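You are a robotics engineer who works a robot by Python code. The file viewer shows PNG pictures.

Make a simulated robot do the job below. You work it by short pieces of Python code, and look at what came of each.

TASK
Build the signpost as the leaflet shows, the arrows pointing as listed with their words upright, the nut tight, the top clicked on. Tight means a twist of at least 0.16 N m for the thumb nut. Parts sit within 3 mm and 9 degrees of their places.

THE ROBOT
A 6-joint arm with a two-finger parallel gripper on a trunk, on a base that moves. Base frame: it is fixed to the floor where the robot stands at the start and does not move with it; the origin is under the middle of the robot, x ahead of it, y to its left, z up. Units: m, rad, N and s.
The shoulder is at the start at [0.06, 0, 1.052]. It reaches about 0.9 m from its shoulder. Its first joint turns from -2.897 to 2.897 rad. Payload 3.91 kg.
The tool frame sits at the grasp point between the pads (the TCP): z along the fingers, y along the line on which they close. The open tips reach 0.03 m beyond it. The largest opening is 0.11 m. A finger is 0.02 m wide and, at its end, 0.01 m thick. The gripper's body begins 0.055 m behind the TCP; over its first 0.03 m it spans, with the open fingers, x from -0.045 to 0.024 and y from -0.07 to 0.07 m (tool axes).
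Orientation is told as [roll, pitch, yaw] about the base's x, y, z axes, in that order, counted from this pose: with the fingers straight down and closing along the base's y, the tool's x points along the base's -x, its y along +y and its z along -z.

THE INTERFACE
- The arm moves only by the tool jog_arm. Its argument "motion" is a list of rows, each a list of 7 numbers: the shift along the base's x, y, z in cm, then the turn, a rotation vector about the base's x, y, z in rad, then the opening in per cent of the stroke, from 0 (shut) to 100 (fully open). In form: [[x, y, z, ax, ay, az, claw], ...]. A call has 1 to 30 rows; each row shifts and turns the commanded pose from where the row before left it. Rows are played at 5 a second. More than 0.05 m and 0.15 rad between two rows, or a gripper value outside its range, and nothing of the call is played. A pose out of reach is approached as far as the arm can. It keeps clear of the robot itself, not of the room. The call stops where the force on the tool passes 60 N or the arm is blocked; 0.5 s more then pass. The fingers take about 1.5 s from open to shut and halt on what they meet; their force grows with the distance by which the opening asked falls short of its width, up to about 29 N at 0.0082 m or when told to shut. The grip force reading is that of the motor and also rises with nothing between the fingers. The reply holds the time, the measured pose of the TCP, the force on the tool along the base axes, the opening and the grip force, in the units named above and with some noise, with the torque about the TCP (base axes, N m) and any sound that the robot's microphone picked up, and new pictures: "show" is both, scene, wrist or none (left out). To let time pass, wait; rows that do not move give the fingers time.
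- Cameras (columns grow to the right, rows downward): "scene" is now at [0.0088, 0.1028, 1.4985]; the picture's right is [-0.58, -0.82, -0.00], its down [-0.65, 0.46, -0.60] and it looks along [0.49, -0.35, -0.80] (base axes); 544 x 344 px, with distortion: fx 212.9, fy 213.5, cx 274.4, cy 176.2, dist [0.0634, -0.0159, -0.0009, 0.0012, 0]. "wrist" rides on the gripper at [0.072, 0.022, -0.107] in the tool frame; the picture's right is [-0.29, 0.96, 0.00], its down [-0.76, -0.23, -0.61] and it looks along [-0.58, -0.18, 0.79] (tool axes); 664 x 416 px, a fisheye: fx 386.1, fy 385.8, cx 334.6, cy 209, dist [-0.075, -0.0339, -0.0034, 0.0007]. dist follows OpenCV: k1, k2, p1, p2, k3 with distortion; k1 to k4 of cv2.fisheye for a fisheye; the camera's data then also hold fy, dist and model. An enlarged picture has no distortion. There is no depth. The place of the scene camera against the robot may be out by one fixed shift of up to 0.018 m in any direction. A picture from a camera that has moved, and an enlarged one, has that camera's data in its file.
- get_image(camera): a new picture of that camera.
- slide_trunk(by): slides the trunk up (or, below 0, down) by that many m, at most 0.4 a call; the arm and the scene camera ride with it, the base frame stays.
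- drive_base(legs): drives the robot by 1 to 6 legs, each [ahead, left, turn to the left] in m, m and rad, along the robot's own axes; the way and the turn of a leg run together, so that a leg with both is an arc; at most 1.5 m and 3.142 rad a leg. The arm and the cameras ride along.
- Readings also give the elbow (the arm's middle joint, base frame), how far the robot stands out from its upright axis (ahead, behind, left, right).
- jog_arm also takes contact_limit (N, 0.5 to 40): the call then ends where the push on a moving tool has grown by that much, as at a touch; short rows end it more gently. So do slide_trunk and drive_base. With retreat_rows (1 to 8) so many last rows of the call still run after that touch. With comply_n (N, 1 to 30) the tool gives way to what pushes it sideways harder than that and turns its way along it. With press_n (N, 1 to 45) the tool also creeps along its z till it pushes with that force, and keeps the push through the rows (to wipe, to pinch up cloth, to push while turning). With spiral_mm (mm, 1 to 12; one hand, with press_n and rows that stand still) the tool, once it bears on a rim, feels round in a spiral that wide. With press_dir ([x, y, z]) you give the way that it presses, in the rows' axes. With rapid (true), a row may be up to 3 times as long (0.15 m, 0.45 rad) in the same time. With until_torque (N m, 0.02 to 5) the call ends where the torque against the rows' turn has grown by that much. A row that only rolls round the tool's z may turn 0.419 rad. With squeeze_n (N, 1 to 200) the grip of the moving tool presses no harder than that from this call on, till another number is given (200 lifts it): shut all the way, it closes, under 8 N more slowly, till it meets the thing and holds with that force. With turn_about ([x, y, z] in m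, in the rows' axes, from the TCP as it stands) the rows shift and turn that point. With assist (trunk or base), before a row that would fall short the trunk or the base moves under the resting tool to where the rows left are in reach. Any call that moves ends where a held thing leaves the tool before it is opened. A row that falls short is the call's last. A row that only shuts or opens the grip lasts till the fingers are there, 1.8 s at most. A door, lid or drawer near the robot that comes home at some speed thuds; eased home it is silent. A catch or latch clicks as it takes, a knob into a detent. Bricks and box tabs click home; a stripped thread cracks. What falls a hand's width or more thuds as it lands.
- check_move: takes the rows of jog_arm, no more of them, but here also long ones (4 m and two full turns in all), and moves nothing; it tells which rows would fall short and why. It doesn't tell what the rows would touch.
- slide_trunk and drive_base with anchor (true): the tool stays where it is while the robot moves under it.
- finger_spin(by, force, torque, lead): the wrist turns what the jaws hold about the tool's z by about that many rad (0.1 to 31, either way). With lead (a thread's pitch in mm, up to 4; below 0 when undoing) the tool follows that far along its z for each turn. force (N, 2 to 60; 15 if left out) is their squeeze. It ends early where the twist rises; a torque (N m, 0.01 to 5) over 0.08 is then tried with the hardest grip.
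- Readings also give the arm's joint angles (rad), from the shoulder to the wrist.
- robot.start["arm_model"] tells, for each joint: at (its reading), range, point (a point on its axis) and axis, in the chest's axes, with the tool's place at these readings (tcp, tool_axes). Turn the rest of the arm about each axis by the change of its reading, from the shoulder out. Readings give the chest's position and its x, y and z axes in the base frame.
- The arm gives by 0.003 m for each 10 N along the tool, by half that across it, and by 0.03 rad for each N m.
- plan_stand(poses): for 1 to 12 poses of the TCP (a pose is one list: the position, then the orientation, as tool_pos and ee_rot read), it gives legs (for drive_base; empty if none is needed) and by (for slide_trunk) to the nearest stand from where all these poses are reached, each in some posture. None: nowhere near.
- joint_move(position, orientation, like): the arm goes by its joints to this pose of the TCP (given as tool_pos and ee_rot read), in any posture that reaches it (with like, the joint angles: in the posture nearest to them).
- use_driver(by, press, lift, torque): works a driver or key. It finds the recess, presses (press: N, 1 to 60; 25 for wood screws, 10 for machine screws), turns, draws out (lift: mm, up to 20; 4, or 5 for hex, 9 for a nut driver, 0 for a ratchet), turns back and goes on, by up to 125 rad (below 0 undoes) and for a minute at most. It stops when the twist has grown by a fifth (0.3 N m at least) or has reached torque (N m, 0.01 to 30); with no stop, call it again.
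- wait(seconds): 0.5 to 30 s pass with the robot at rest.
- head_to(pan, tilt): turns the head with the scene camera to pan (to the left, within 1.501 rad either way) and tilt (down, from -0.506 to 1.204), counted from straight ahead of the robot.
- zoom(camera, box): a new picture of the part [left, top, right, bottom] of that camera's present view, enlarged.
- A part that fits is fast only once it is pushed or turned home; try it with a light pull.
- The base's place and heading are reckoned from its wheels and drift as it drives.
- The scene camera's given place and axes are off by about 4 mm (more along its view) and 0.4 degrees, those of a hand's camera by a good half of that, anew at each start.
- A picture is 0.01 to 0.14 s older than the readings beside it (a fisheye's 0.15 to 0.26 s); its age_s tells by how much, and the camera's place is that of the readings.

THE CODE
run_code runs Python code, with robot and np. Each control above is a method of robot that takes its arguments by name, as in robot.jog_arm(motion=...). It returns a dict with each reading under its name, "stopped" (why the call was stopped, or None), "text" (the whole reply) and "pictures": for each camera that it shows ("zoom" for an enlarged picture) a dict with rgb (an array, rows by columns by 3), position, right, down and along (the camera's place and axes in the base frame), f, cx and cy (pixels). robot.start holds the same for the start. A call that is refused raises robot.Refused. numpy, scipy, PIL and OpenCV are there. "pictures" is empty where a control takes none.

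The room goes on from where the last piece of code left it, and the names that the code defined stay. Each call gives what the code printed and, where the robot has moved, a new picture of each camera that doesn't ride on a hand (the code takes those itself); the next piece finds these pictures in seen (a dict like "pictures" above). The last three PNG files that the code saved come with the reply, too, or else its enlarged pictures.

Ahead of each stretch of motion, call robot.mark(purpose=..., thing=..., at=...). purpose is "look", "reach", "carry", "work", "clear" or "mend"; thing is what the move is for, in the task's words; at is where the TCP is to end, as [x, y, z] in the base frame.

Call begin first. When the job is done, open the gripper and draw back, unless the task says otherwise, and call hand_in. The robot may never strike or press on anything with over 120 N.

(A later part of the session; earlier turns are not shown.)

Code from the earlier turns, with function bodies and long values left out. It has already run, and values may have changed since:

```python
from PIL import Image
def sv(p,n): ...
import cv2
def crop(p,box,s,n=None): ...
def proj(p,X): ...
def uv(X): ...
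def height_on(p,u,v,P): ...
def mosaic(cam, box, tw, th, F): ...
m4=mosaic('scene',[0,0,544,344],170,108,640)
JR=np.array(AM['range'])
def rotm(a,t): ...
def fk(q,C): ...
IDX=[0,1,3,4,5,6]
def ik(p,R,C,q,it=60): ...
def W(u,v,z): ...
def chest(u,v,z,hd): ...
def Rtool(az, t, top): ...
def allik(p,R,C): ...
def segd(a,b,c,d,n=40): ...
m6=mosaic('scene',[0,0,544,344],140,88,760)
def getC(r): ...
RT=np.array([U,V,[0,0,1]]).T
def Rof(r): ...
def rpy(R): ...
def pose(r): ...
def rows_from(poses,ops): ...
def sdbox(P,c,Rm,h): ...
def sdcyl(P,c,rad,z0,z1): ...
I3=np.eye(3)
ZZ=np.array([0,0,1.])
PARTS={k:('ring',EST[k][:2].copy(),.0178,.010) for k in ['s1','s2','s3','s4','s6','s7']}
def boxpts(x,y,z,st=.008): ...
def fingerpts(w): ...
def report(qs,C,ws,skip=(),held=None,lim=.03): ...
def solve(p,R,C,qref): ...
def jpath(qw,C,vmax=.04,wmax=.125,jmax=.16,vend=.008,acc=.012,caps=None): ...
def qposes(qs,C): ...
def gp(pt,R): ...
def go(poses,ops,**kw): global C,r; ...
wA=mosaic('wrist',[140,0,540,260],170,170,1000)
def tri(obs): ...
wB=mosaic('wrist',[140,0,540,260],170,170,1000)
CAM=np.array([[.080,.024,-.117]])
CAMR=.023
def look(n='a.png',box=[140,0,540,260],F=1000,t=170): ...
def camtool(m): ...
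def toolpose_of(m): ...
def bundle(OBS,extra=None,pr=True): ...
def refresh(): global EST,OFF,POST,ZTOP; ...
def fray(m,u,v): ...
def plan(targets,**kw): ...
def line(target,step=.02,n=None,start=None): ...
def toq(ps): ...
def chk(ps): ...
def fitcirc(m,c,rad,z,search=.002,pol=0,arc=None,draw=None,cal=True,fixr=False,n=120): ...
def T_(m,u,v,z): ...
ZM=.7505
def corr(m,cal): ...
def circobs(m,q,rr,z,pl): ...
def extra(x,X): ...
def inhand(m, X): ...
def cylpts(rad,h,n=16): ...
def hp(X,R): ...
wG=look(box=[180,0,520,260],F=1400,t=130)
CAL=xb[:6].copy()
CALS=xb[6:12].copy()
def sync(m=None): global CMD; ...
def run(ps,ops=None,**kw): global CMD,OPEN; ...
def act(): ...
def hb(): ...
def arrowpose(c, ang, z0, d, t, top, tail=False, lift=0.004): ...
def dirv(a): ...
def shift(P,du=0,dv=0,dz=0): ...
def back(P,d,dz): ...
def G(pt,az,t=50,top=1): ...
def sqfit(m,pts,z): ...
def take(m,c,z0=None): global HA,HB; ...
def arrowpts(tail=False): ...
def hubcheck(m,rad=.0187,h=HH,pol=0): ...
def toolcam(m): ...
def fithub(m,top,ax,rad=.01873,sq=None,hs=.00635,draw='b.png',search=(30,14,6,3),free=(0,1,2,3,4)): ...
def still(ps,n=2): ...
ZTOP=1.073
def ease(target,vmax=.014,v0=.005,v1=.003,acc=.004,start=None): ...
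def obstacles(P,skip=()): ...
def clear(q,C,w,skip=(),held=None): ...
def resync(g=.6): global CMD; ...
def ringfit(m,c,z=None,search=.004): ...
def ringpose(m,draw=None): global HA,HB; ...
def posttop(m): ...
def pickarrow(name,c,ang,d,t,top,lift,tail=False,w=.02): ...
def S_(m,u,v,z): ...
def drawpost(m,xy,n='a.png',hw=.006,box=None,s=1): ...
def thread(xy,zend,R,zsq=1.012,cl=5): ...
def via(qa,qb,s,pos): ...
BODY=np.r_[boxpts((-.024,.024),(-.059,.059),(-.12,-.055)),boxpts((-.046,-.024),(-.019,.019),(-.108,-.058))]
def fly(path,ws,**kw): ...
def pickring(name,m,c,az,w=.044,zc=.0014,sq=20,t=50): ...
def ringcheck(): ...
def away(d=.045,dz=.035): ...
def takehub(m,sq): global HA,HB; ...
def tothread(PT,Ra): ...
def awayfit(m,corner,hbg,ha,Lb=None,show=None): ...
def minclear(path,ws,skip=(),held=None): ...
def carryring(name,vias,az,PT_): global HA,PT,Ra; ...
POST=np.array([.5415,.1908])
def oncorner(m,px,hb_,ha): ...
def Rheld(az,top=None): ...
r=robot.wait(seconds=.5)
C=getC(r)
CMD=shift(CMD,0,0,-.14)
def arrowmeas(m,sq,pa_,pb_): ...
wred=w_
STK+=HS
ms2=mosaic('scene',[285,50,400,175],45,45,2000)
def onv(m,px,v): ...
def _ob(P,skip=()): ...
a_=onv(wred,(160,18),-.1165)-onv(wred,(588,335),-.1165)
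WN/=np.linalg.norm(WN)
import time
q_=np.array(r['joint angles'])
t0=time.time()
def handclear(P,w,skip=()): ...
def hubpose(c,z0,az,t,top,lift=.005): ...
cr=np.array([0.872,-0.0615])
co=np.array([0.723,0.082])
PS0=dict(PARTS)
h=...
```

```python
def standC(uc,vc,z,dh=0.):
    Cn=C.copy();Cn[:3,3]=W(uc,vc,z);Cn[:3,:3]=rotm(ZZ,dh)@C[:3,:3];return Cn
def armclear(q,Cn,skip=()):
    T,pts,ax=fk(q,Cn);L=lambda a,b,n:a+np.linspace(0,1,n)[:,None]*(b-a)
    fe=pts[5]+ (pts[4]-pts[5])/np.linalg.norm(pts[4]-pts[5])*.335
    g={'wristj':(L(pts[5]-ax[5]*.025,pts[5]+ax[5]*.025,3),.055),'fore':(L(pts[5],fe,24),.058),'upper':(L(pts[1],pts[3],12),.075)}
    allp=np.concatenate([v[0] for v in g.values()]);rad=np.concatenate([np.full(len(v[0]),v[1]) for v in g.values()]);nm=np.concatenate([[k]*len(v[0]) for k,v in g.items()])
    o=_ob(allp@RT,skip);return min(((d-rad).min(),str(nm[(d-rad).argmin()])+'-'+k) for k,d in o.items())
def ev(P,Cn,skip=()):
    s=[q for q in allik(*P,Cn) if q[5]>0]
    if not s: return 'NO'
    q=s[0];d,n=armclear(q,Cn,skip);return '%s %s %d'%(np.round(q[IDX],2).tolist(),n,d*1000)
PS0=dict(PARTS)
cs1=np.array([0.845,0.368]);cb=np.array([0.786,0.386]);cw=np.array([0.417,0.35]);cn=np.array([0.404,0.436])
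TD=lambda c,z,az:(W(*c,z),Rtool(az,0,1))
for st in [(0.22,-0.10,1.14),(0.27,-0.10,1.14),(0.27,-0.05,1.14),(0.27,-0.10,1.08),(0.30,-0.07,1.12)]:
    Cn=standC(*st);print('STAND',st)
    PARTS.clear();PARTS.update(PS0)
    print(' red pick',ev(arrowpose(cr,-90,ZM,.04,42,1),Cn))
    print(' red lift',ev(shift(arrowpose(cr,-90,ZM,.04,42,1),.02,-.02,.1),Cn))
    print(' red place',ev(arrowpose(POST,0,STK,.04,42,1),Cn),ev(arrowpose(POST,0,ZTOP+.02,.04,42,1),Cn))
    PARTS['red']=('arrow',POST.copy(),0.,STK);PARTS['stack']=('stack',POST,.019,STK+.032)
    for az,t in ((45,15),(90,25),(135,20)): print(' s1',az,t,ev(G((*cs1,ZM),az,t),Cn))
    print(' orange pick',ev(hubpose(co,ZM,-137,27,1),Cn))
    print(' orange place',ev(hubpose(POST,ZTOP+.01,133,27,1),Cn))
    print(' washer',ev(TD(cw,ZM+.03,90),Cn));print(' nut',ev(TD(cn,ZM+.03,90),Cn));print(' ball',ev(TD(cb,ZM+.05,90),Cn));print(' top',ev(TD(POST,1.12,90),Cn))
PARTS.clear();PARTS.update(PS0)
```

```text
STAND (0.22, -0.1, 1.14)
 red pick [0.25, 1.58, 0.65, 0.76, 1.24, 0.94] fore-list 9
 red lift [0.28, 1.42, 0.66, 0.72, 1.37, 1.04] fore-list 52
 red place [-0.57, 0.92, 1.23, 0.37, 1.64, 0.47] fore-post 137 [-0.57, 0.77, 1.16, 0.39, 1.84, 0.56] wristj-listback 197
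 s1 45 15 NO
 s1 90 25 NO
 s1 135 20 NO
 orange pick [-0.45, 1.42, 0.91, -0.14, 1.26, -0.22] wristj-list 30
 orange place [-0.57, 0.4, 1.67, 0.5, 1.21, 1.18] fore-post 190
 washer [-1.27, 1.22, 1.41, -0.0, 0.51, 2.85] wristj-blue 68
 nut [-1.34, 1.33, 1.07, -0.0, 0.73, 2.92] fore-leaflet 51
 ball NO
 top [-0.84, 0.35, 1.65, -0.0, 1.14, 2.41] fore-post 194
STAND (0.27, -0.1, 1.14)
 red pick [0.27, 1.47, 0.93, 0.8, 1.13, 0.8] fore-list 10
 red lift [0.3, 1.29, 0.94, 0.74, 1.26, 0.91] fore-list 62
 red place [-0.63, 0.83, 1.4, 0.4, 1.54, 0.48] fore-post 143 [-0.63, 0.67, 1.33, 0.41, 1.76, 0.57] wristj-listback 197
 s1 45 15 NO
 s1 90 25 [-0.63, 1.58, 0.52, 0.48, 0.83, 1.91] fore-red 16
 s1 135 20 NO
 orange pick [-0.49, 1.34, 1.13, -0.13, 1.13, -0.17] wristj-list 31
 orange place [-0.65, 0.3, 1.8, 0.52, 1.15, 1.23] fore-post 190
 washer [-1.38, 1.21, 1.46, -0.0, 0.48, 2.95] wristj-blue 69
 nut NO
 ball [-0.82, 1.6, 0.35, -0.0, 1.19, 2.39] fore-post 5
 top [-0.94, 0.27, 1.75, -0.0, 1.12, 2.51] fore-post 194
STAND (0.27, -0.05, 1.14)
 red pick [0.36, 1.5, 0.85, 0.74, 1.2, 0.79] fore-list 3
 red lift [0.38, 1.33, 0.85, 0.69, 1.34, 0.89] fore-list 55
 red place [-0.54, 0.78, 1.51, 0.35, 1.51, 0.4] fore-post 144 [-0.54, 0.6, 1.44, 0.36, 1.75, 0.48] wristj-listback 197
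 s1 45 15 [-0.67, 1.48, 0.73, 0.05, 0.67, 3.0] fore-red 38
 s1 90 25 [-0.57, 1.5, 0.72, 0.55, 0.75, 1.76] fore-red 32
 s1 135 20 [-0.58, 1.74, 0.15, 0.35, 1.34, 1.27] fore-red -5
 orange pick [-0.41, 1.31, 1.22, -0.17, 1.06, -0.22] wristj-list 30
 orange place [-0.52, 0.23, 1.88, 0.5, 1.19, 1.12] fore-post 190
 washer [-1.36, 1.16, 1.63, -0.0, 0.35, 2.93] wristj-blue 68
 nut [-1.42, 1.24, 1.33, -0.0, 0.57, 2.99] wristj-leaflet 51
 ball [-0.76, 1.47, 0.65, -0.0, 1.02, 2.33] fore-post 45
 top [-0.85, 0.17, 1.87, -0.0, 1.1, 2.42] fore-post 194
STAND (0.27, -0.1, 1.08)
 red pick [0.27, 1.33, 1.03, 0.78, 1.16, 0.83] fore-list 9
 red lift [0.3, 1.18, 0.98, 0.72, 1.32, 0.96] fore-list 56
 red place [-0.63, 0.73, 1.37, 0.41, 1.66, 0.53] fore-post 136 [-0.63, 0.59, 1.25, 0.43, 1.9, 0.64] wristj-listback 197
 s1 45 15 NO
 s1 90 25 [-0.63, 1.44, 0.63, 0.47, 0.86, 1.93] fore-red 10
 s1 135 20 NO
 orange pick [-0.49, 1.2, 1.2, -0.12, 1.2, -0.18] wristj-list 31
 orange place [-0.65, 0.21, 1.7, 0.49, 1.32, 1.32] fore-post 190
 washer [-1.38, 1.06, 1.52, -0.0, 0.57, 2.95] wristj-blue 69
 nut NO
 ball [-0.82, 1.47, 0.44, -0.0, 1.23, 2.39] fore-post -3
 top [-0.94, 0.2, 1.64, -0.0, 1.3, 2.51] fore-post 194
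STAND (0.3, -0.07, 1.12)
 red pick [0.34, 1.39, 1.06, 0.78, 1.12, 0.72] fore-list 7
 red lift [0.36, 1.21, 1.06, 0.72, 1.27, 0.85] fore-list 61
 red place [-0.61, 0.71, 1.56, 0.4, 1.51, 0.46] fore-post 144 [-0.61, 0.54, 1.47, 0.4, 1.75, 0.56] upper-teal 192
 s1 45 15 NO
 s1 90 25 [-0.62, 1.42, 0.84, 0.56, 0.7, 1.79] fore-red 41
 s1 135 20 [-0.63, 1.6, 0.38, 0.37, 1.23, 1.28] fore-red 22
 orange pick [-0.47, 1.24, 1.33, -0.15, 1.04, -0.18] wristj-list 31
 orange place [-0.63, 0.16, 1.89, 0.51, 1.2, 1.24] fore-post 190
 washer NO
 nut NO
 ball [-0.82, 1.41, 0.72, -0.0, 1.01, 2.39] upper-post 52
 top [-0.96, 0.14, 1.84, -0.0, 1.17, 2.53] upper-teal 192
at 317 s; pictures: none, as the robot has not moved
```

```python
for st in [(0.22,-0.15,1.14),(0.22,-0.2,1.14),(0.27,-0.15,1.14),(0.27,-0.2,1.14),(0.22,-0.25,1.14),(0.27,-0.2,1.06)]:
    Cn=standC(*st);print('STAND',st)
    for t_,d_ in ((38,.04),(42,.04),(46,.038),(50,.036)):
        P_=arrowpose(cr,-90,ZM,d_,t_,1);print('  ',t_,ev(P_,Cn),handclear(P_,.02,('red','mat','listfoot')))
im=m6['rgb'].copy();mc=corr(m6,CALS)
for cc_,col in (((0.145,0.154),(0,255,0)),((0.27,-0.2),(255,0,0)),((0.28,-0.03),(255,255,0))):
    for a in np.linspace(0,6.28,100):
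        for z_ in (0.0,):
            q=proj(mc,W(cc_[0]+.296*np.cos(a),cc_[1]+.296*np.sin(a),z_));cv2.circle(im,(int(q[0]),int(q[1])),2,col,-1)
Image.fromarray(im).save('a.png')
im=m4['rgb'].copy();mc=corr(m4,CALS)
for cc_,col in (((0.145,0.154),(0,255,0)),((0.27,-0.2),(255,0,0)),((0.28,-0.03),(255,255,0))):
    for a in np.linspace(0,6.28,100):
        q=proj(mc,W(cc_[0]+.296*np.cos(a),cc_[1]+.296*np.sin(a),0));cv2.circle(im,(int(q[0]),int(q[1])),2,col,-1)
Image.fromarray(im).save('b.png')
```

```text
STAND (0.22, -0.15, 1.14)
   38 [0.15, 1.52, 0.76, 0.75, 1.11, 0.99] fore-list 6 (np.float64(0.011836264044878963), 'body-listback')
   42 [0.17, 1.55, 0.72, 0.8, 1.17, 0.96] fore-list 17 (np.float64(0.01709358277366592), 'body-listback')
   46 [0.19, 1.58, 0.69, 0.85, 1.22, 0.93] fore-list 25 (np.float64(0.01936410672552212), 'finger-listback')
   50 [0.2, 1.62, 0.65, 0.9, 1.27, 0.9] fore-list 32 (np.float64(0.019364106725522225), 'finger-listback')
STAND (0.22, -0.2, 1.14)
   38 [0.07, 1.51, 0.79, 0.79, 1.05, 1.03] fore-list 13 (np.float64(0.011836264044878963), 'body-listback')
   42 [0.09, 1.54, 0.76, 0.84, 1.1, 0.98] fore-list 24 (np.float64(0.01709358277366592), 'body-listback')
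   46 [0.11, 1.57, 0.73, 0.9, 1.15, 0.95] fore-list 32 (np.float64(0.01936410672552212), 'finger-listback')
   50 [0.12, 1.6, 0.7, 0.95, 1.2, 0.92] fore-list 40 (np.float64(0.019364106725522225), 'finger-listback')
STAND (0.27, -0.15, 1.14)
   38 [0.16, 1.42, 1.02, 0.81, 1.0, 0.85] fore-list 8 (np.float64(0.011836264044878963), 'body-listback')
   42 [0.19, 1.45, 0.99, 0.86, 1.06, 0.81] fore-list 18 (np.float64(0.01709358277366592), 'body-listback')
   46 [0.21, 1.48, 0.96, 0.9, 1.12, 0.77] fore-list 26 (np.float64(0.01936410672552212), 'finger-listback')
   50 [0.22, 1.52, 0.93, 0.94, 1.18, 0.75] fore-list 33 (np.float64(0.019364106725522225), 'finger-listback')
STAND (0.27, -0.2, 1.14)
   38 [0.07, 1.41, 1.05, 0.86, 0.95, 0.88] fore-list 14 (np.float64(0.011836264044878963), 'body-listback')
   42 [0.1, 1.44, 1.02, 0.91, 1.0, 0.83] fore-list 25 (np.float64(0.01709358277366592), 'body-listback')
   46 [0.12, 1.47, 1.0, 0.96, 1.06, 0.79] fore-list 33 (np.float64(0.01936410672552212), 'finger-listback')
   50 [0.13, 1.5, 0.97, 1.01, 1.11, 0.76] fore-list 40 (np.float64(0.019364106725522225), 'finger-listback')
STAND (0.22, -0.25, 1.14)
   38 [-0.02, 1.51, 0.79, 0.82, 1.01, 1.08] fore-list 19 (np.float64(0.011836264044878963), 'body-listback')
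   42 [0.0, 1.53, 0.77, 0.88, 1.05, 1.02] fore-list 31 (np.float64(0.01709358277366592), 'body-listback')
   46 [0.02, 1.56, 0.75, 0.94, 1.1, 0.98] fore-list 40 (np.float64(0.01936410672552212), 'finger-listback')
   50 [0.04, 1.59, 0.72, 1.0, 1.14, 0.94] fore-list 47 (np.float64(0.019364106725522225), 'finger-listback')
STAND (0.27, -0.2, 1.06)
   38 [0.07, 1.23, 1.15, 0.82, 1.0, 0.96] fore-list 13 (np.float64(0.011836264044878963), 'body-listback')
   42 [0.1, 1.25, 1.14, 0.88, 1.05, 0.9] fore-list 24 (np.float64(0.01709358277366592), 'body-listback')
   46 [0.12, 1.28, 1.12, 0.93, 1.1, 0.85] fore-list 32 (np.float64(0.01936410672552212), 'finger-listback')
   50 [0.13, 1.31, 1.1, 0.99, 1.15, 0.81] fore-list 40 (np.float64(0.019364106725522225), 'finger-listback')
at 317 s; pictures: a.png, b.png
```

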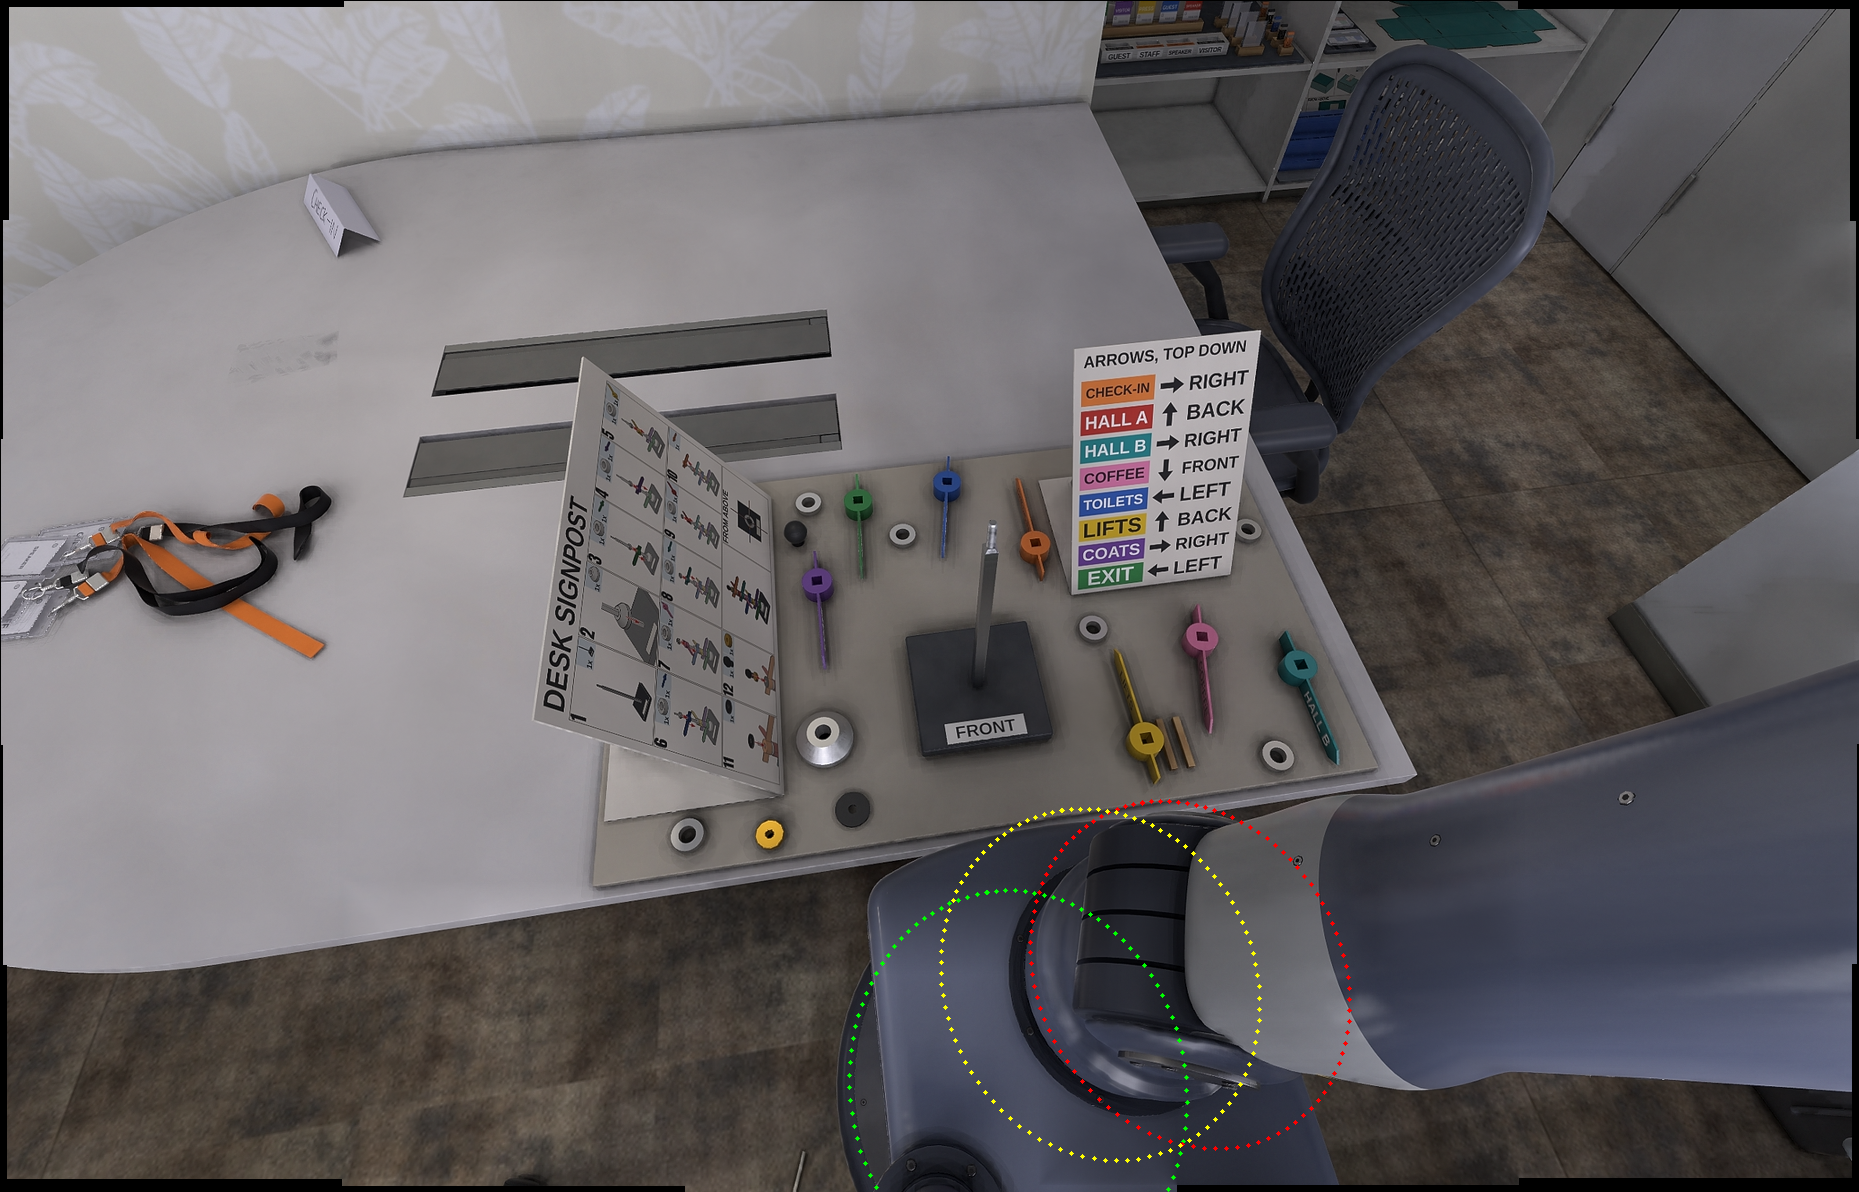

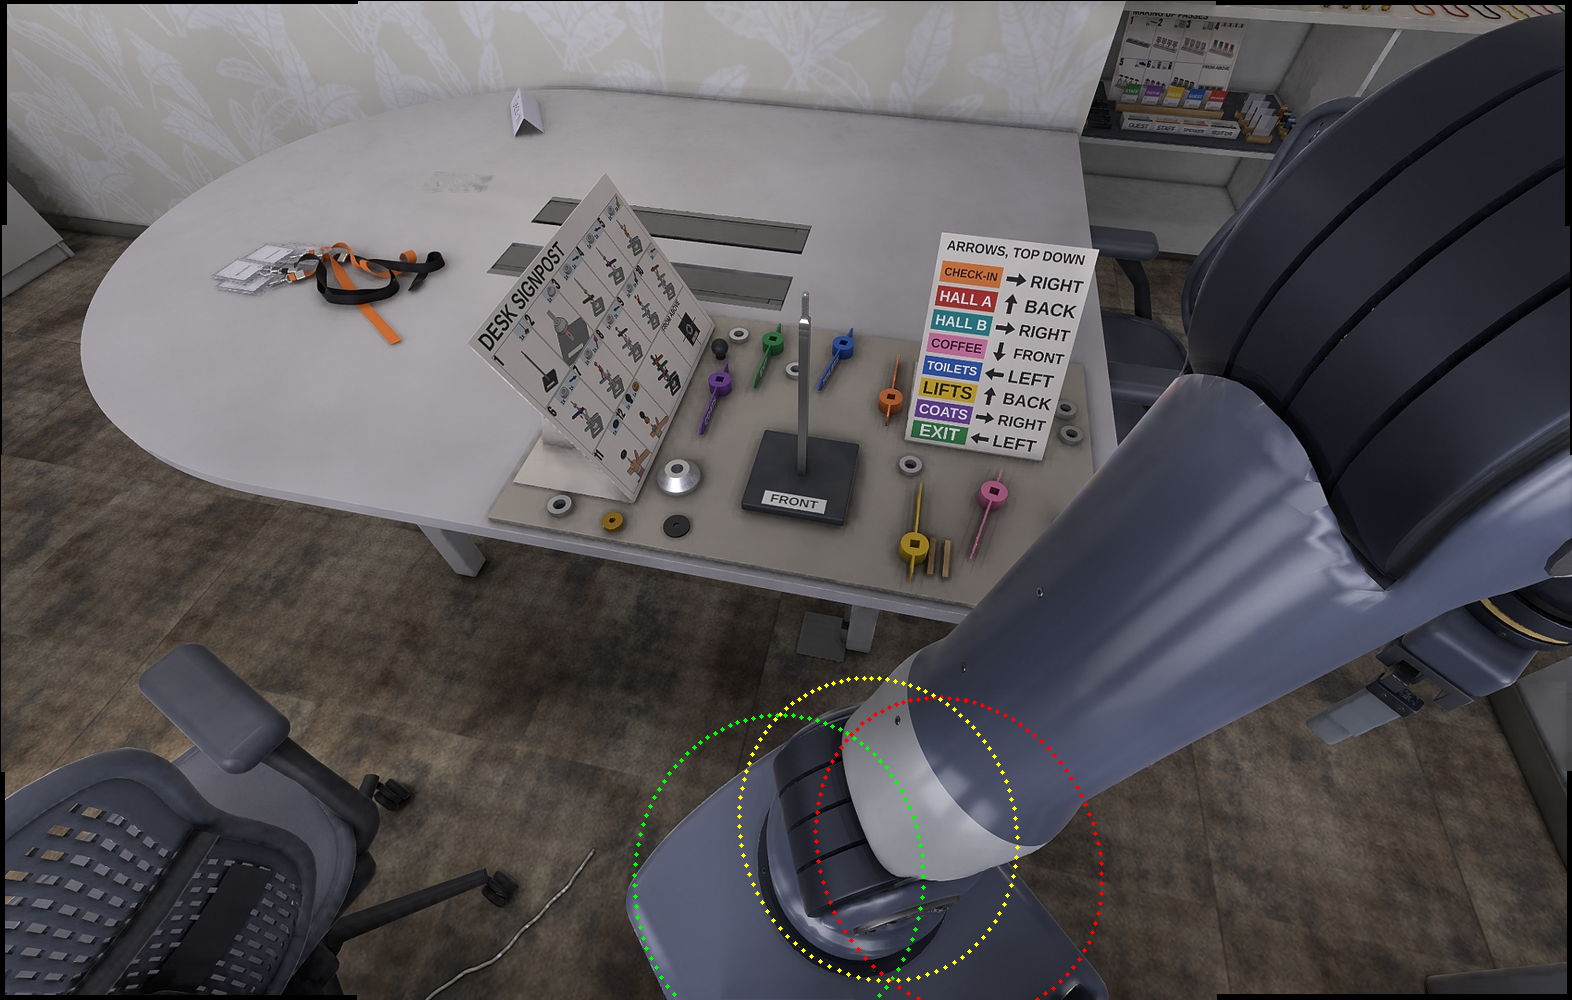

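```python
print(S_(m6,1335,425,0.68),S_(m6,1345,430,0.6),S_(m6,1545,170,1.0),S_(m4,860,650,0),S_(m4,800,655,0))
for st in [(0.30,-0.14,1.14),(0.32,-0.13,1.14),(0.31,-0.11,1.14)]:
    Cn=standC(*st);print('STAND',st)
    PARTS.clear();PARTS.update(PS0)
    print(' red pick',ev(arrowpose(cr,-90,ZM,.039,44,1),Cn))
    print(' red place',ev(arrowpose(POST,0,STK,.039,44,1),Cn),ev(arrowpose(POST,0,ZTOP+.02,.039,44,1),Cn))
    PARTS['red']=('arrow',POST.copy(),0.,STK);PARTS['stack']=('stack',POST,.019,STK+.032)
    for az,t in ((75,30),(90,30),(100,40),(110,40)): P_=G((*cs1,ZM),az,t);print(' s1',az,t,ev(P_,Cn),handclear(P_,.046,('s1','mat')))
    print(' orange pick',ev(hubpose(co,ZM,-137,27,1),Cn))
    print(' orange place',ev(hubpose(POST,ZTOP+.01,133,27,1),Cn))
    print(' washer',ev(TD(cw,ZM+.03,180),Cn));print(' nut',ev(TD(cn,ZM+.03,180),Cn))
    for t in (0,10,20): print(' ball',t,ev((W(*cb,ZM+.05),Rtool(100,t,1)),Cn))
    print(' top',ev(TD(POST,1.12,180),Cn),ev(TD(POST,1.06,180),Cn))
PARTS.clear();PARTS.update(PS0)
```

```text
[ 0.93892081 -0.46618881  0.68      ] [ 0.99368254 -0.54671364  0.6       ] [ 1.06209224 -0.66550505  1.        ] [0.63735902 0.06642044 0.        ] [ 5.90729861e-01  2.09621720e-01 -2.22044605e-16]
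STAND (0.3, -0.14, 1.14)
 red pick [0.23, 1.42, 1.1, 0.9, 1.05, 0.7] fore-list 22
 red place [-0.72, 0.85, 1.38, 0.48, 1.54, 0.55] wristj-list 142 [-0.72, 0.69, 1.31, 0.48, 1.75, 0.65] wristj-listback 192
 s1 75 30 [-0.72, 1.52, 0.72, 0.58, 0.53, 2.11] fore-red 18 (np.float64(0.010851011024629072), 'finger-ball')
 s1 90 30 [-0.69, 1.57, 0.59, 0.62, 0.73, 1.85] fore-red 28 (np.float64(0.012337680456426095), 'finger-ball')
 s1 100 40 [-0.62, 1.63, 0.53, 0.88, 0.85, 1.46] fore-red 43 (np.float64(0.011959461817081823), 'finger-ball')
 s1 110 40 [-0.61, 1.72, 0.32, 0.8, 1.05, 1.44] fore-list 39 (np.float64(0.01344823515327), 'finger-ball')
 orange pick [-0.59, 1.33, 1.15, -0.08, 1.12, -0.11] fore-list 30
 orange place [-0.79, 0.31, 1.79, 0.54, 1.09, 1.35] fore-post 190
 washer [-1.45, 1.25, 1.32, -0.0, 0.57, 1.46] wristj-blue 69
 nut [-1.49, 1.38, 0.94, -0.0, 0.82, 1.5] wristj-leaflet 50
 ball 0 [-0.89, 1.66, 0.22, -0.0, 1.26, 2.29] fore-post 7
 ball 10 [-0.85, 1.56, 0.46, 0.16, 1.02, 2.17] fore-red 22
 ball 20 [-0.8, 1.5, 0.61, 0.38, 0.85, 1.98] fore-red 23
 top [-1.07, 0.32, 1.69, -0.0, 1.13, 1.07] fore-post 194 [-1.07, 0.42, 1.77, -0.0, 0.95, 1.07] fore-post 134
STAND (0.32, -0.13, 1.14)
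 red pick [0.25, 1.4, 1.18, 0.9, 1.03, 0.65] fore-list 23
 red place [-0.73, 0.81, 1.47, 0.48, 1.49, 0.53] wristj-list 143 [-0.73, 0.63, 1.4, 0.49, 1.71, 0.65] wristj-listback 192
 s1 75 30 [-0.73, 1.47, 0.84, 0.65, 0.47, 2.03] fore-red 29 (np.float64(0.010851011024629072), 'finger-ball')
 s1 90 30 [-0.7, 1.51, 0.73, 0.68, 0.66, 1.77] fore-red 40 (np.float64(0.012337680456426095), 'finger-ball')
 s1 100 40 [-0.63, 1.56, 0.69, 0.95, 0.79, 1.36] fore-list 52 (np.float64(0.011959461817081823), 'finger-ball')
 s1 110 40 [-0.61, 1.63, 0.52, 0.85, 0.97, 1.34] fore-list 44 (np.float64(0.01344823515327), 'finger-ball')
 orange pick [-0.59, 1.3, 1.25, -0.08, 1.06, -0.1] fore-list 31
 orange place [-0.81, 0.26, 1.85, 0.54, 1.07, 1.35] fore-post 190
 washer [-1.49, 1.23, 1.37, -0.0, 0.54, 1.5] wristj-blue 69
 nut [-1.53, 1.36, 0.99, -0.0, 0.78, 1.53] wristj-leaflet 49
 ball 0 [-0.9, 1.56, 0.45, -0.0, 1.14, 2.3] fore-post 33
 ball 10 [-0.86, 1.48, 0.63, 0.17, 0.92, 2.16] fore-red 39
 ball 20 [-0.82, 1.44, 0.76, 0.4, 0.77, 1.95] fore-red 36
 top [-1.1, 0.27, 1.75, -0.0, 1.12, 1.11] fore-post 194 [-1.1, 0.38, 1.83, -0.0, 0.93, 1.11] fore-post 134
STAND (0.31, -0.11, 1.14)
 red pick [0.29, 1.42, 1.11, 0.86, 1.07, 0.67] fore-list 19
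 red place [-0.69, 0.8, 1.49, 0.46, 1.5, 0.5] wristj-list 143 [-0.69, 0.62, 1.42, 0.46, 1.72, 0.61] wristj-listback 192
 s1 75 30 [-0.69, 1.45, 0.88, 0.69, 0.47, 1.96] fore-red 29 (np.float64(0.010851011024629072), 'finger-ball')
 s1 90 30 [-0.66, 1.5, 0.76, 0.7, 0.66, 1.72] fore-red 39 (np.float64(0.012337680456426095), 'finger-ball')
 s1 100 40 [-0.59, 1.55, 0.71, 0.95, 0.81, 1.33] fore-red 50 (np.float64(0.011959461817081823), 'finger-ball')
 s1 110 40 [-0.58, 1.62, 0.55, 0.85, 0.98, 1.31] fore-list 51 (np.float64(0.01344823515327), 'finger-ball')
 orange pick [-0.55, 1.3, 1.26, -0.1, 1.05, -0.13] wristj-list 32
 orange place [-0.74, 0.24, 1.87, 0.54, 1.1, 1.3] fore-post 190
 washer [-1.47, 1.21, 1.44, -0.0, 0.49, 1.47] wristj-blue 69
 nut [-1.51, 1.33, 1.09, -0.0, 0.73, 1.51] wristj-leaflet 49
 ball 0 [-0.87, 1.52, 0.53, -0.0, 1.09, 2.27] fore-post 38
 ball 10 [-0.83, 1.46, 0.69, 0.18, 0.9, 2.12] fore-red 45
 ball 20 [-0.78, 1.43, 0.8, 0.42, 0.75, 1.89] fore-red 40
 top [-1.05, 0.24, 1.79, -0.0, 1.11, 1.05] fore-post 194 [-1.05, 0.35, 1.87, -0.0, 0.92, 1.05] fore-post 134
at 317 s; pictures: none, as the robot has not moved
```

```python
cu,cv=uv(C[:3,3])[:2]
for dv in (0.0,-0.1,0.1):
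  for zrel in (-0.42,):
    azp=180+np.degrees(np.arctan2(dv,0.3))*0
    Pa=(W(cu+.33,cv+dv,C[2,3]+zrel),Rtool(180,80,1))
    try:
        qa=solve(*Pa,C,np.array(r['joint angles']))
    except Exception as e: print('no',e);continue
    qs_=np.linspace(ik(*CMD,C,r['joint angles'])[0],qa,13)
    ps=[(fk(q,C)[0][:3,3],fk(q,C)[0][:3,:3]) for q in qs_];ps[0]=CMD
    xs=np.arange(.30,-.16,-.03)
    ps+=[(W(cu+x,cv+dv,C[2,3]+zrel),Pa[1]) for x in xs]
    print(dv,zrel,qa.round(2),[(13+i,round(x,2)) for i,x in enumerate(xs)])
    print(robot.check_move(motion=rows_from(ps,[0.02]*30))['text'])
```

```text
0.0 -0.42 [ 0.    1.83  0.    0.88 -0.    1.82 -0.  ] [(13, np.float64(0.3)), (14, np.float64(0.27)), (15, np.float64(0.24)), (16, np.float64(0.21)), (17, np.float64(0.18)), (18, np.float64(0.15)), (19, np.float64(0.12)), (20, np.float64(0.09)), (21, np.float64(0.06)), (22, np.float64(0.03)), (23, np.float64(0.0)), (24, np.float64(-0.03)), (25, np.float64(-0.06)), (26, np.float64(-0.09)), (27, np.float64(-0.12)), (28, np.float64(-0.15))]
would fall short: row 25, 26, 27, 28 (row 25: joint 2 at its end (1 is at the shoulder); short by 0.013 m and 0.0 rad; no clear posture reaches the last pose from here; it does with the base 0.0 m ahead and 0.2 to the left; with assist the robot looks for a place from which the rows are in reach)
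-0.1 -0.42 [ 0.21  1.85  0.    0.83 -0.21  1.85 -0.1 ] [(13, np.float64(0.3)), (14, np.float64(0.27)), (15, np.float64(0.24)), (16, np.float64(0.21)), (17, np.float64(0.18)), (18, np.float64(0.15)), (19, np.float64(0.12)), (20, np.float64(0.09)), (21, np.float64(0.06)), (22, np.float64(0.03)), (23, np.float64(0.0)), (24, np.float64(-0.03)), (25, np.float64(-0.06)), (26, np.float64(-0.09)), (27, np.float64(-0.12)), (28, np.float64(-0.15))]
would fall short: row 26, 27, 28 (row 26: the arm would meet the robot's body; short by 0.014 m and 0.0 rad; no clear posture reaches the last pose from here; it does with the base 0.071 m ahead and 0.071 to the left; with assist the robot looks for a place from which the rows are in reach)
0.1 -0.42 [-0.21  1.85  0.    0.83  0.21  1.85  0.1 ] [(13, np.float64(0.3)), (14, np.float64(0.27)), (15, np.float64(0.24)), (16, np.float64(0.21)), (17, np.float64(0.18)), (18, np.float64(0.15)), (19, np.float64(0.12)), (20, np.float64(0.09)), (21, np.float64(0.06)), (22, np.float64(0.03)), (23, np.float64(0.0)), (24, np.float64(-0.03)), (25, np.float64(-0.06)), (26, np.float64(-0.09)), (27, np.float64(-0.12)), (28, np.float64(-0.15))]
would fall short: row 25, 26, 27, 28 (row 25: the arm would meet the robot's body; short by 0.024 m and 0.0 rad; no clear posture reaches the last pose from here; it does with the base -0.071 m ahead and -0.071 to the left; with assist the robot looks for a place from which the rows are in reach)
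at 317 s; pictures: scene
```

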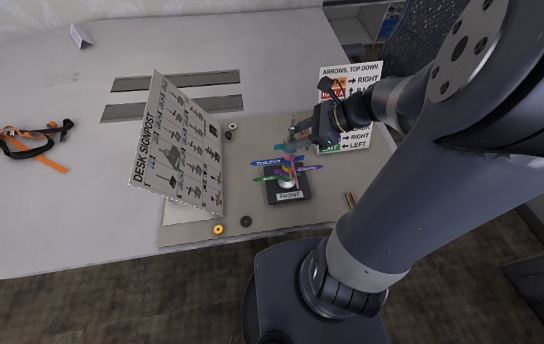

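```python
robot.mark(purpose='clear',thing='sixth spacer',at=shift(CMD,0,0,.14)[0].tolist())
r=robot.slide_trunk(by=.14);print(r['text'])
C=getC(r);CMD=shift(CMD,0,0,.14);print(uv(CMD[0]),uv(act()[0]))
sA=mosaic('scene',[150,40,440,260],60,60,1500);sv(sA,'a.png')
wpost=look('b.png',box=[140,0,540,260],F=1000,t=170)
```

```text
clock: 319.7
tool_pos: [0.4863, -0.2879, 1.1477]
ee_rot: [0.003, 0.883, -2.727]
ft_force: [0.2, -1.0, 0.9]
moment: [-0.05, 0.0, 0.01]
grip_width: 0.0459
finger_force: 0.2
joint angles: [0.433, 0.241, 0.0, 1.96, 0.934, 1.265, 0.997]
elbow: [0.2679, -0.1059, 1.5017]
trunk travel left (down, up): [-0.58, 0.01]
robot x, y, heading: [0.2092, -0.0039, -0.847]
stands out: [0.437, 0.296, 0.296, 0.296]
chest position: [0.212, -0.0082, 1.1401]
chest axes: [[0.6628, -0.7488, -0.0003], [0.7488, 0.6628, -0.0003], [0.0004, 0.0, 1.0]]
head pan, tilt: [-0.15, 1.028]
[0.5368 0.1755 1.1484] [0.5393 0.1752 1.1473]
at 320 s; pictures: scene, b.png
```

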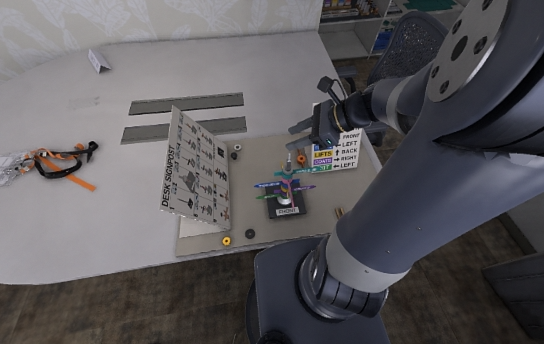

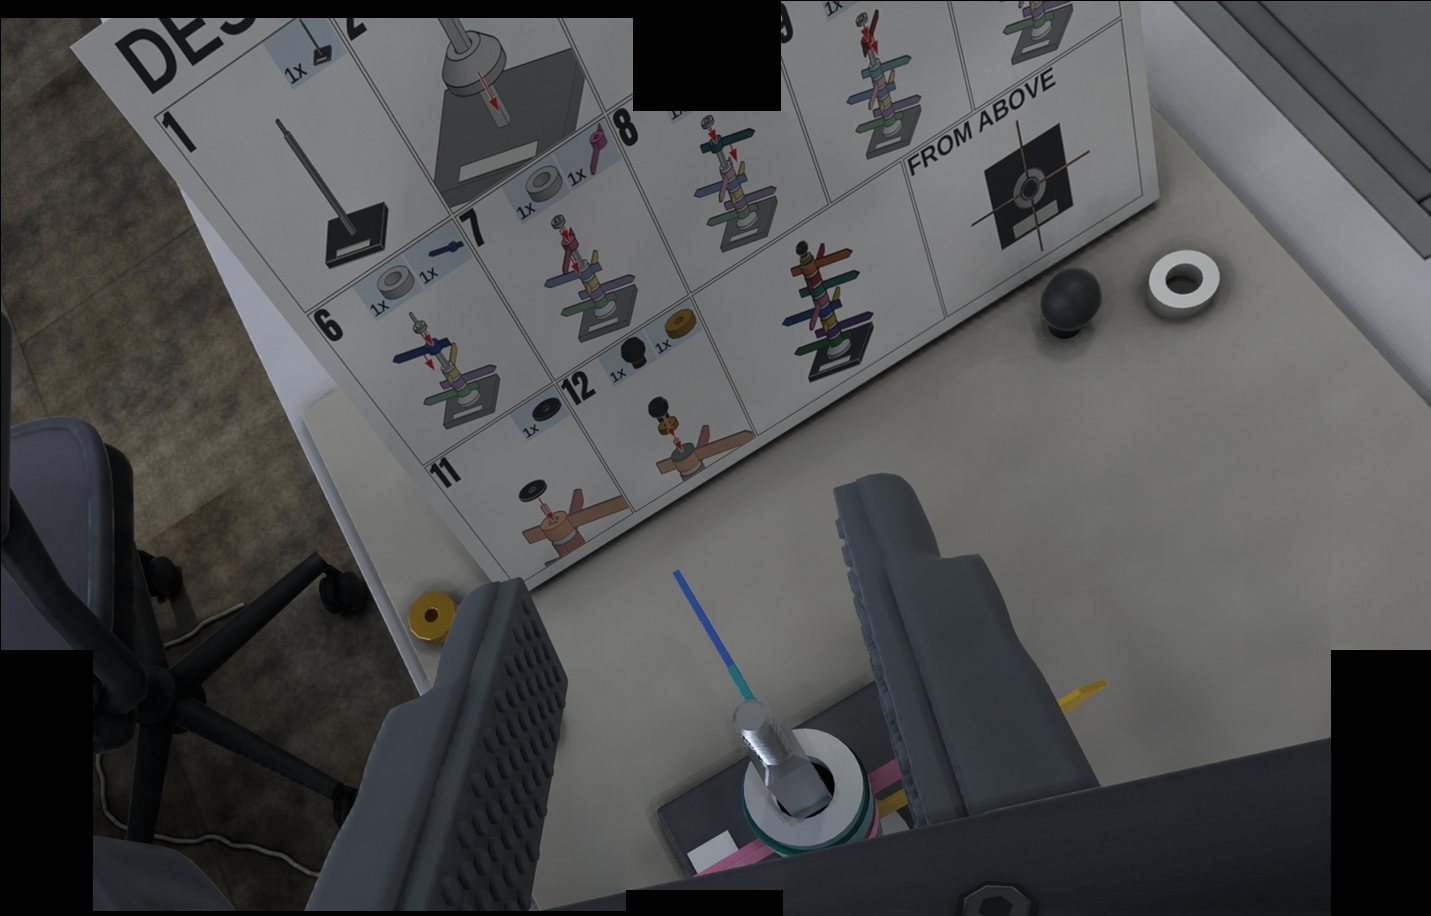

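```python
Pred=arrowpose(cr,-90,ZM,.039,44,1,lift=.003)
robot.mark(purpose='reach',thing='red HALL A arrow',at=Pred[0].tolist())
Cold=C.copy();CMDold=CMD
r=robot.drive_base(legs=[[0.05,-0.2,0],[0.118,-0.074,0]]);print(r['text'])
C=getC(r);M_=C@np.linalg.inv(Cold);CMD=(M_[:3,:3]@CMD[0]+M_[:3,3],M_[:3,:3]@CMD[1]);print(uv(C[:3,3]),uv(CMD[0]),uv(act()[0]))
sB=mosaic('scene',[60,60,400,300],60,60,1000);sv(sB,'b.png')
print(sA['rgb'].shape,sB['rgb'].shape)
crop(sA['rgb'],(0,0,sA['rgb'].shape[1],sA['rgb'].shape[0]),.75,'a.png')
```

```text
clock: 322.6
tool_pos: [0.3954, -0.594, 1.1472]
ee_rot: [0.001, 0.883, -2.723]
ft_force: [-0.2, -0.2, 0.4]
moment: [0.0, 0.0, 0.02]
grip_width: 0.0459
finger_force: 0.1
joint angles: [0.433, 0.239, 0.0, 1.962, 0.934, 1.267, 0.997]
elbow: [0.1796, -0.4166, 1.4986]
trunk travel left (down, up): [-0.58, 0.01]
robot x, y, heading: [0.1208, -0.3169, -0.841]
stands out: [0.437, 0.296, 0.296, 0.296]
chest position: [0.1186, -0.3159, 1.1399]
chest axes: [[0.6661, -0.7459, -0.0004], [0.7459, 0.6661, -0.0002], [0.0004, -0.0002, 1.0]]
head pan, tilt: [-0.15, 1.028]
[ 0.3153 -0.1201  1.1399] [ 0.7056 -0.0964  1.1481] [ 0.7069 -0.0977  1.1483]
(1519, 2242, 3) (1104, 1713, 3)
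at 323 s; pictures: scene, b.png, a.png
```

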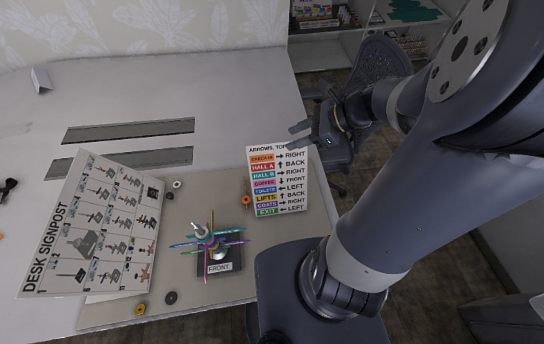

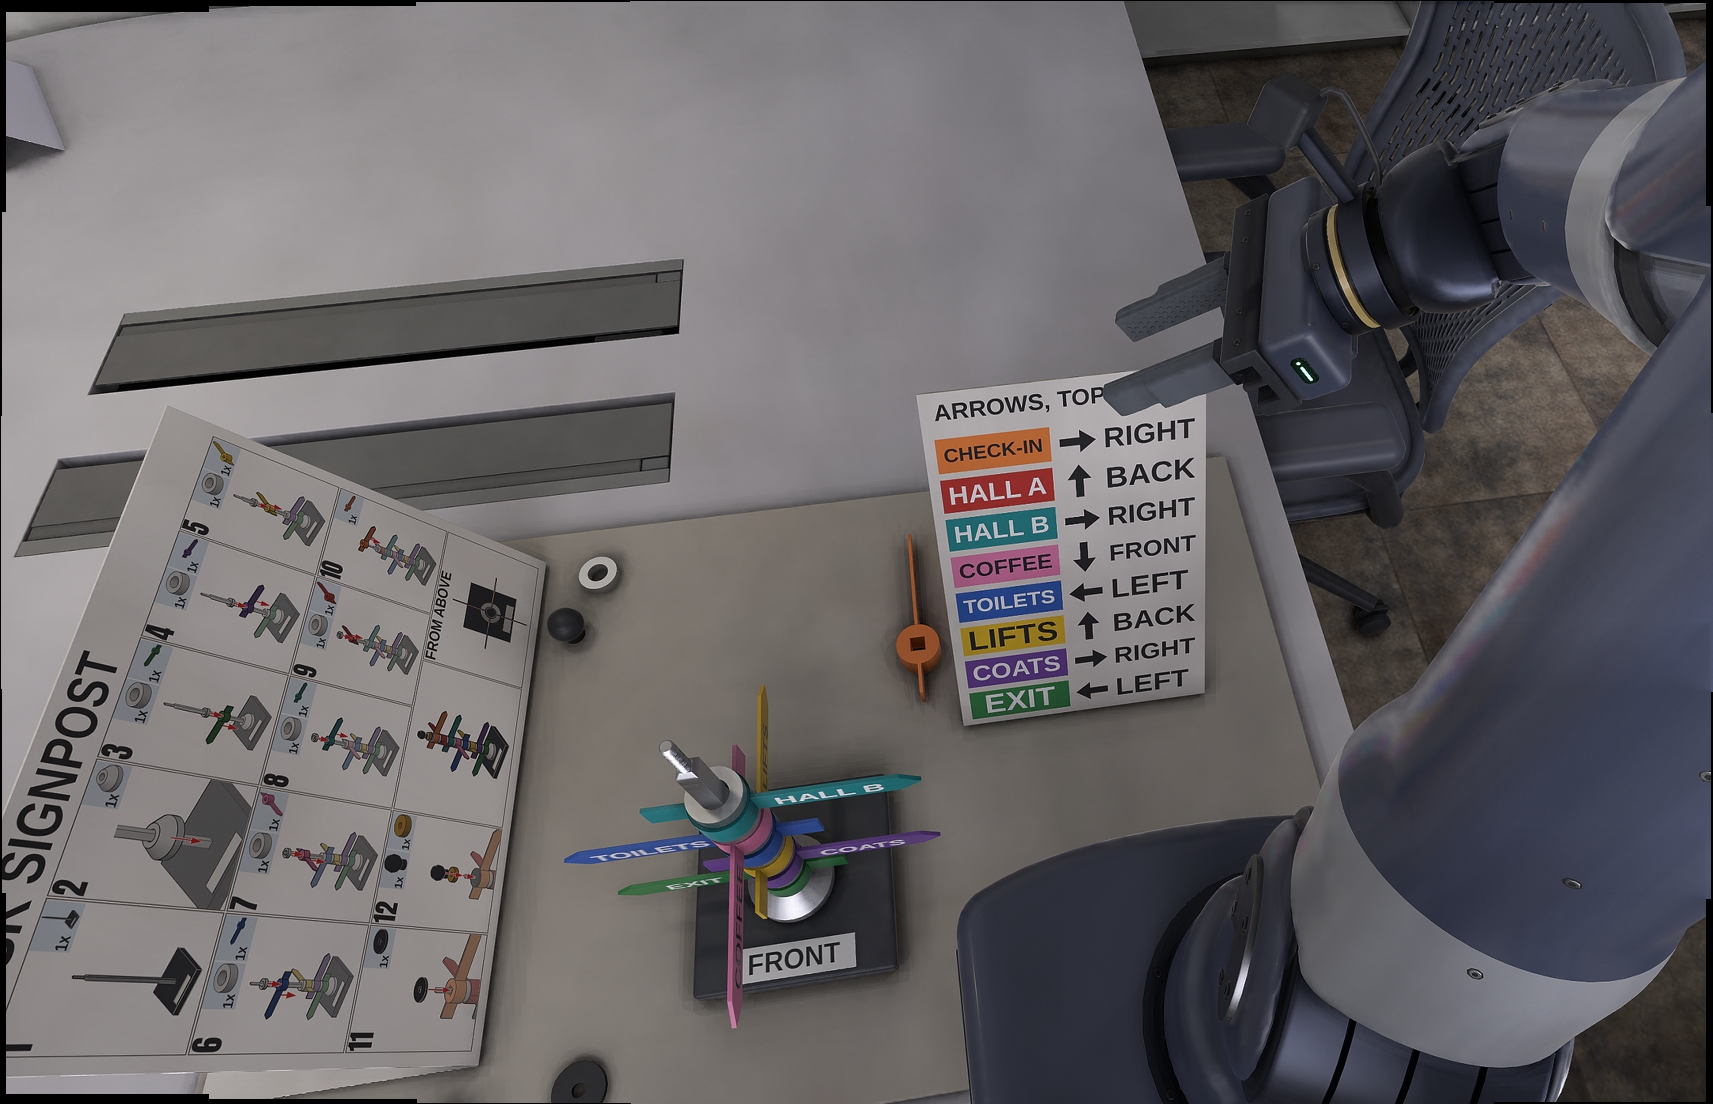

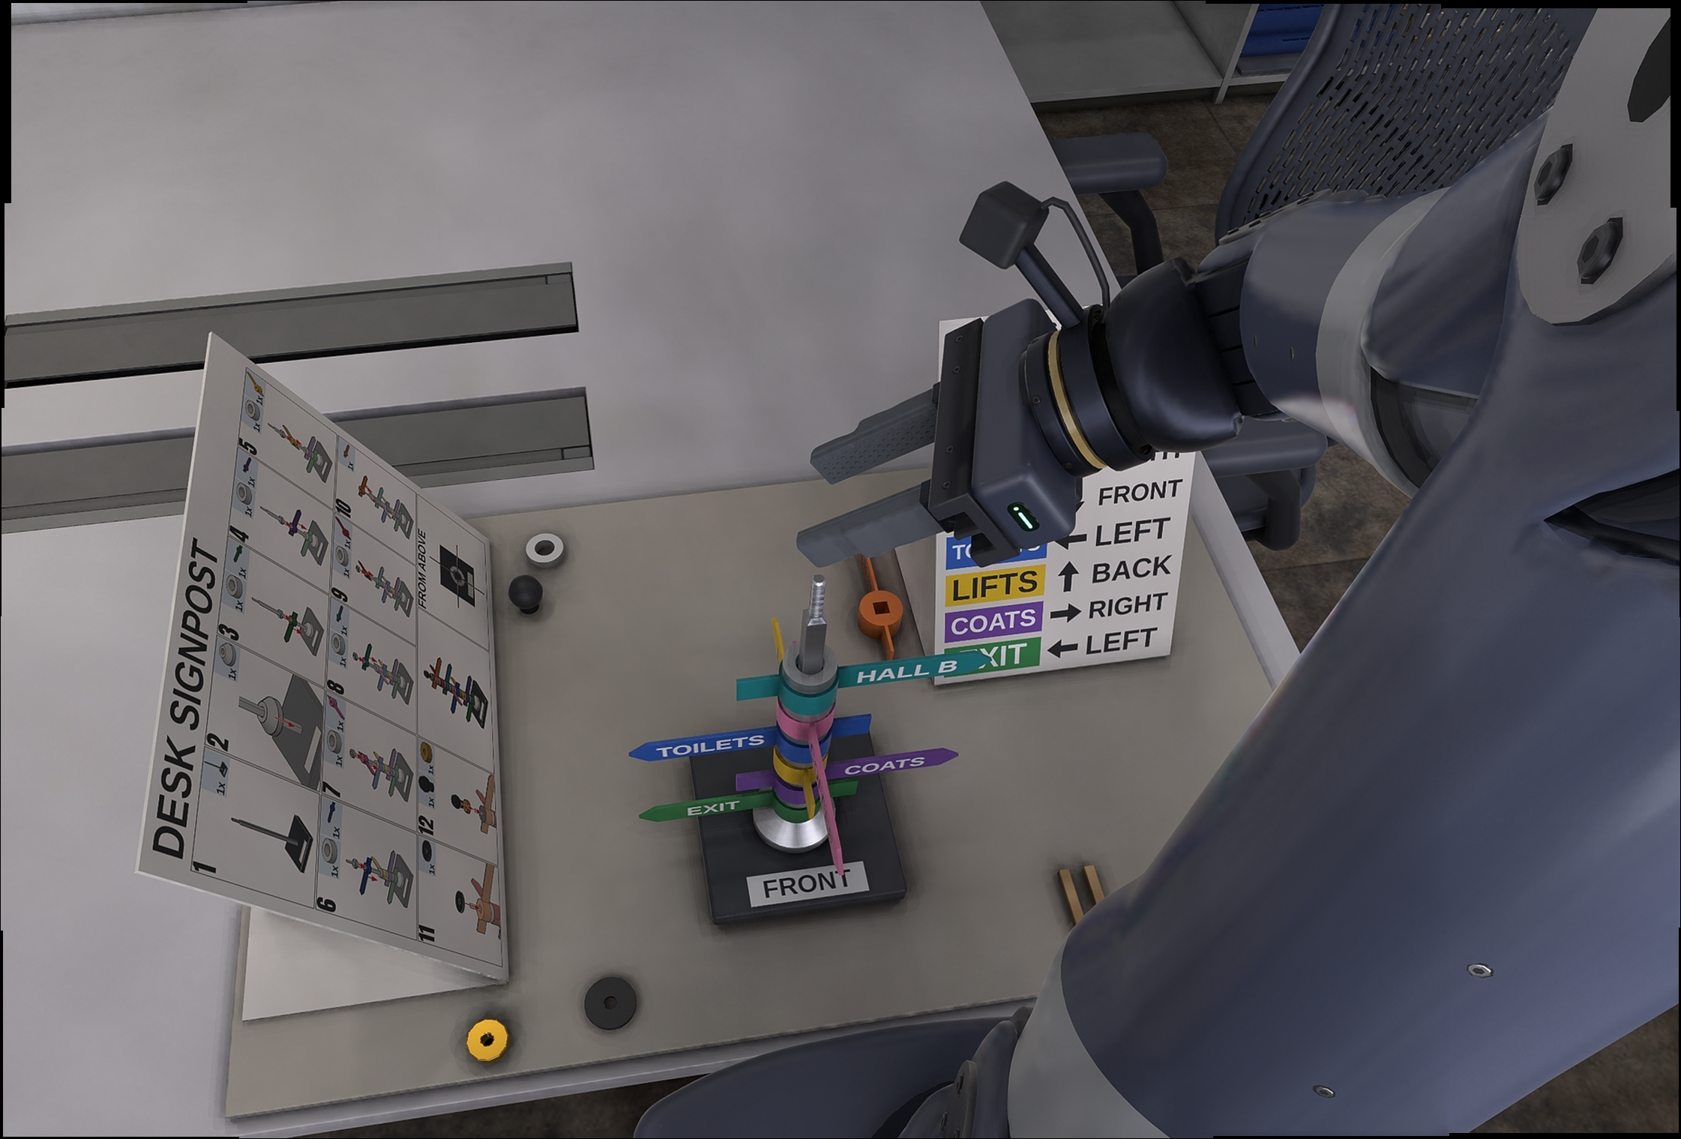

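```python
LM=[((545,547),(598,572),ZM+.01),((881,607),(918,643),ZM+.022),((610,1002),(579,1090),ZM+.003),((934,683),(963,725),ZM+.003),((1170,654),(1205,692),ZM+.003),((819,578),(666,745),ZTOP),((594,469),(669,482),ZM-.002)]
A_=[];B_=[]
for a,b,z_ in LM:
    pa=S_(sA,a[0]/.75,a[1]/.75,z_);pb=S_(sB,*b,z_);A_.append(pa[:2]);B_.append(pb[:2]);print(pa.round(4),pb.round(4),((pb-pa)*1000).round(1))
print(CAL,CALS)
wq=look('a.png',box=[140,0,540,260],F=1000,t=170)
```

```text
[0.8436 0.3668 0.7605] [0.847  0.3644 0.7605] [ 3.4 -2.4 -0. ]
[0.7236 0.0815 0.7725] [0.7266 0.0783 0.7725] [ 3.  -3.2  0. ]
[0.4212 0.3484 0.7535] [0.423  0.3468 0.7535] [ 1.9 -1.6  0. ]
[0.6519 0.049  0.7535] [0.6535 0.0479 0.7535] [ 1.6 -1.   0. ]
[ 0.6499 -0.1611  0.7535] [ 0.6523 -0.1633  0.7535] [ 2.5 -2.3  0. ]
[0.5423 0.1913 1.073 ] [0.5457 0.1892 1.073 ] [ 3.5 -2.1  0. ]
[0.9424 0.3147 0.7485] [0.9475 0.3086 0.7485] [ 5.1 -6.1  0. ]
[-0.00119582  0.00049359  0.00415102 -0.00178613  0.0059852   0.00688173] [-0.00172248 -0.00902047  0.0149536  -0.00386935  0.00635836  0.00248424]
at 323 s; pictures: a.png
```

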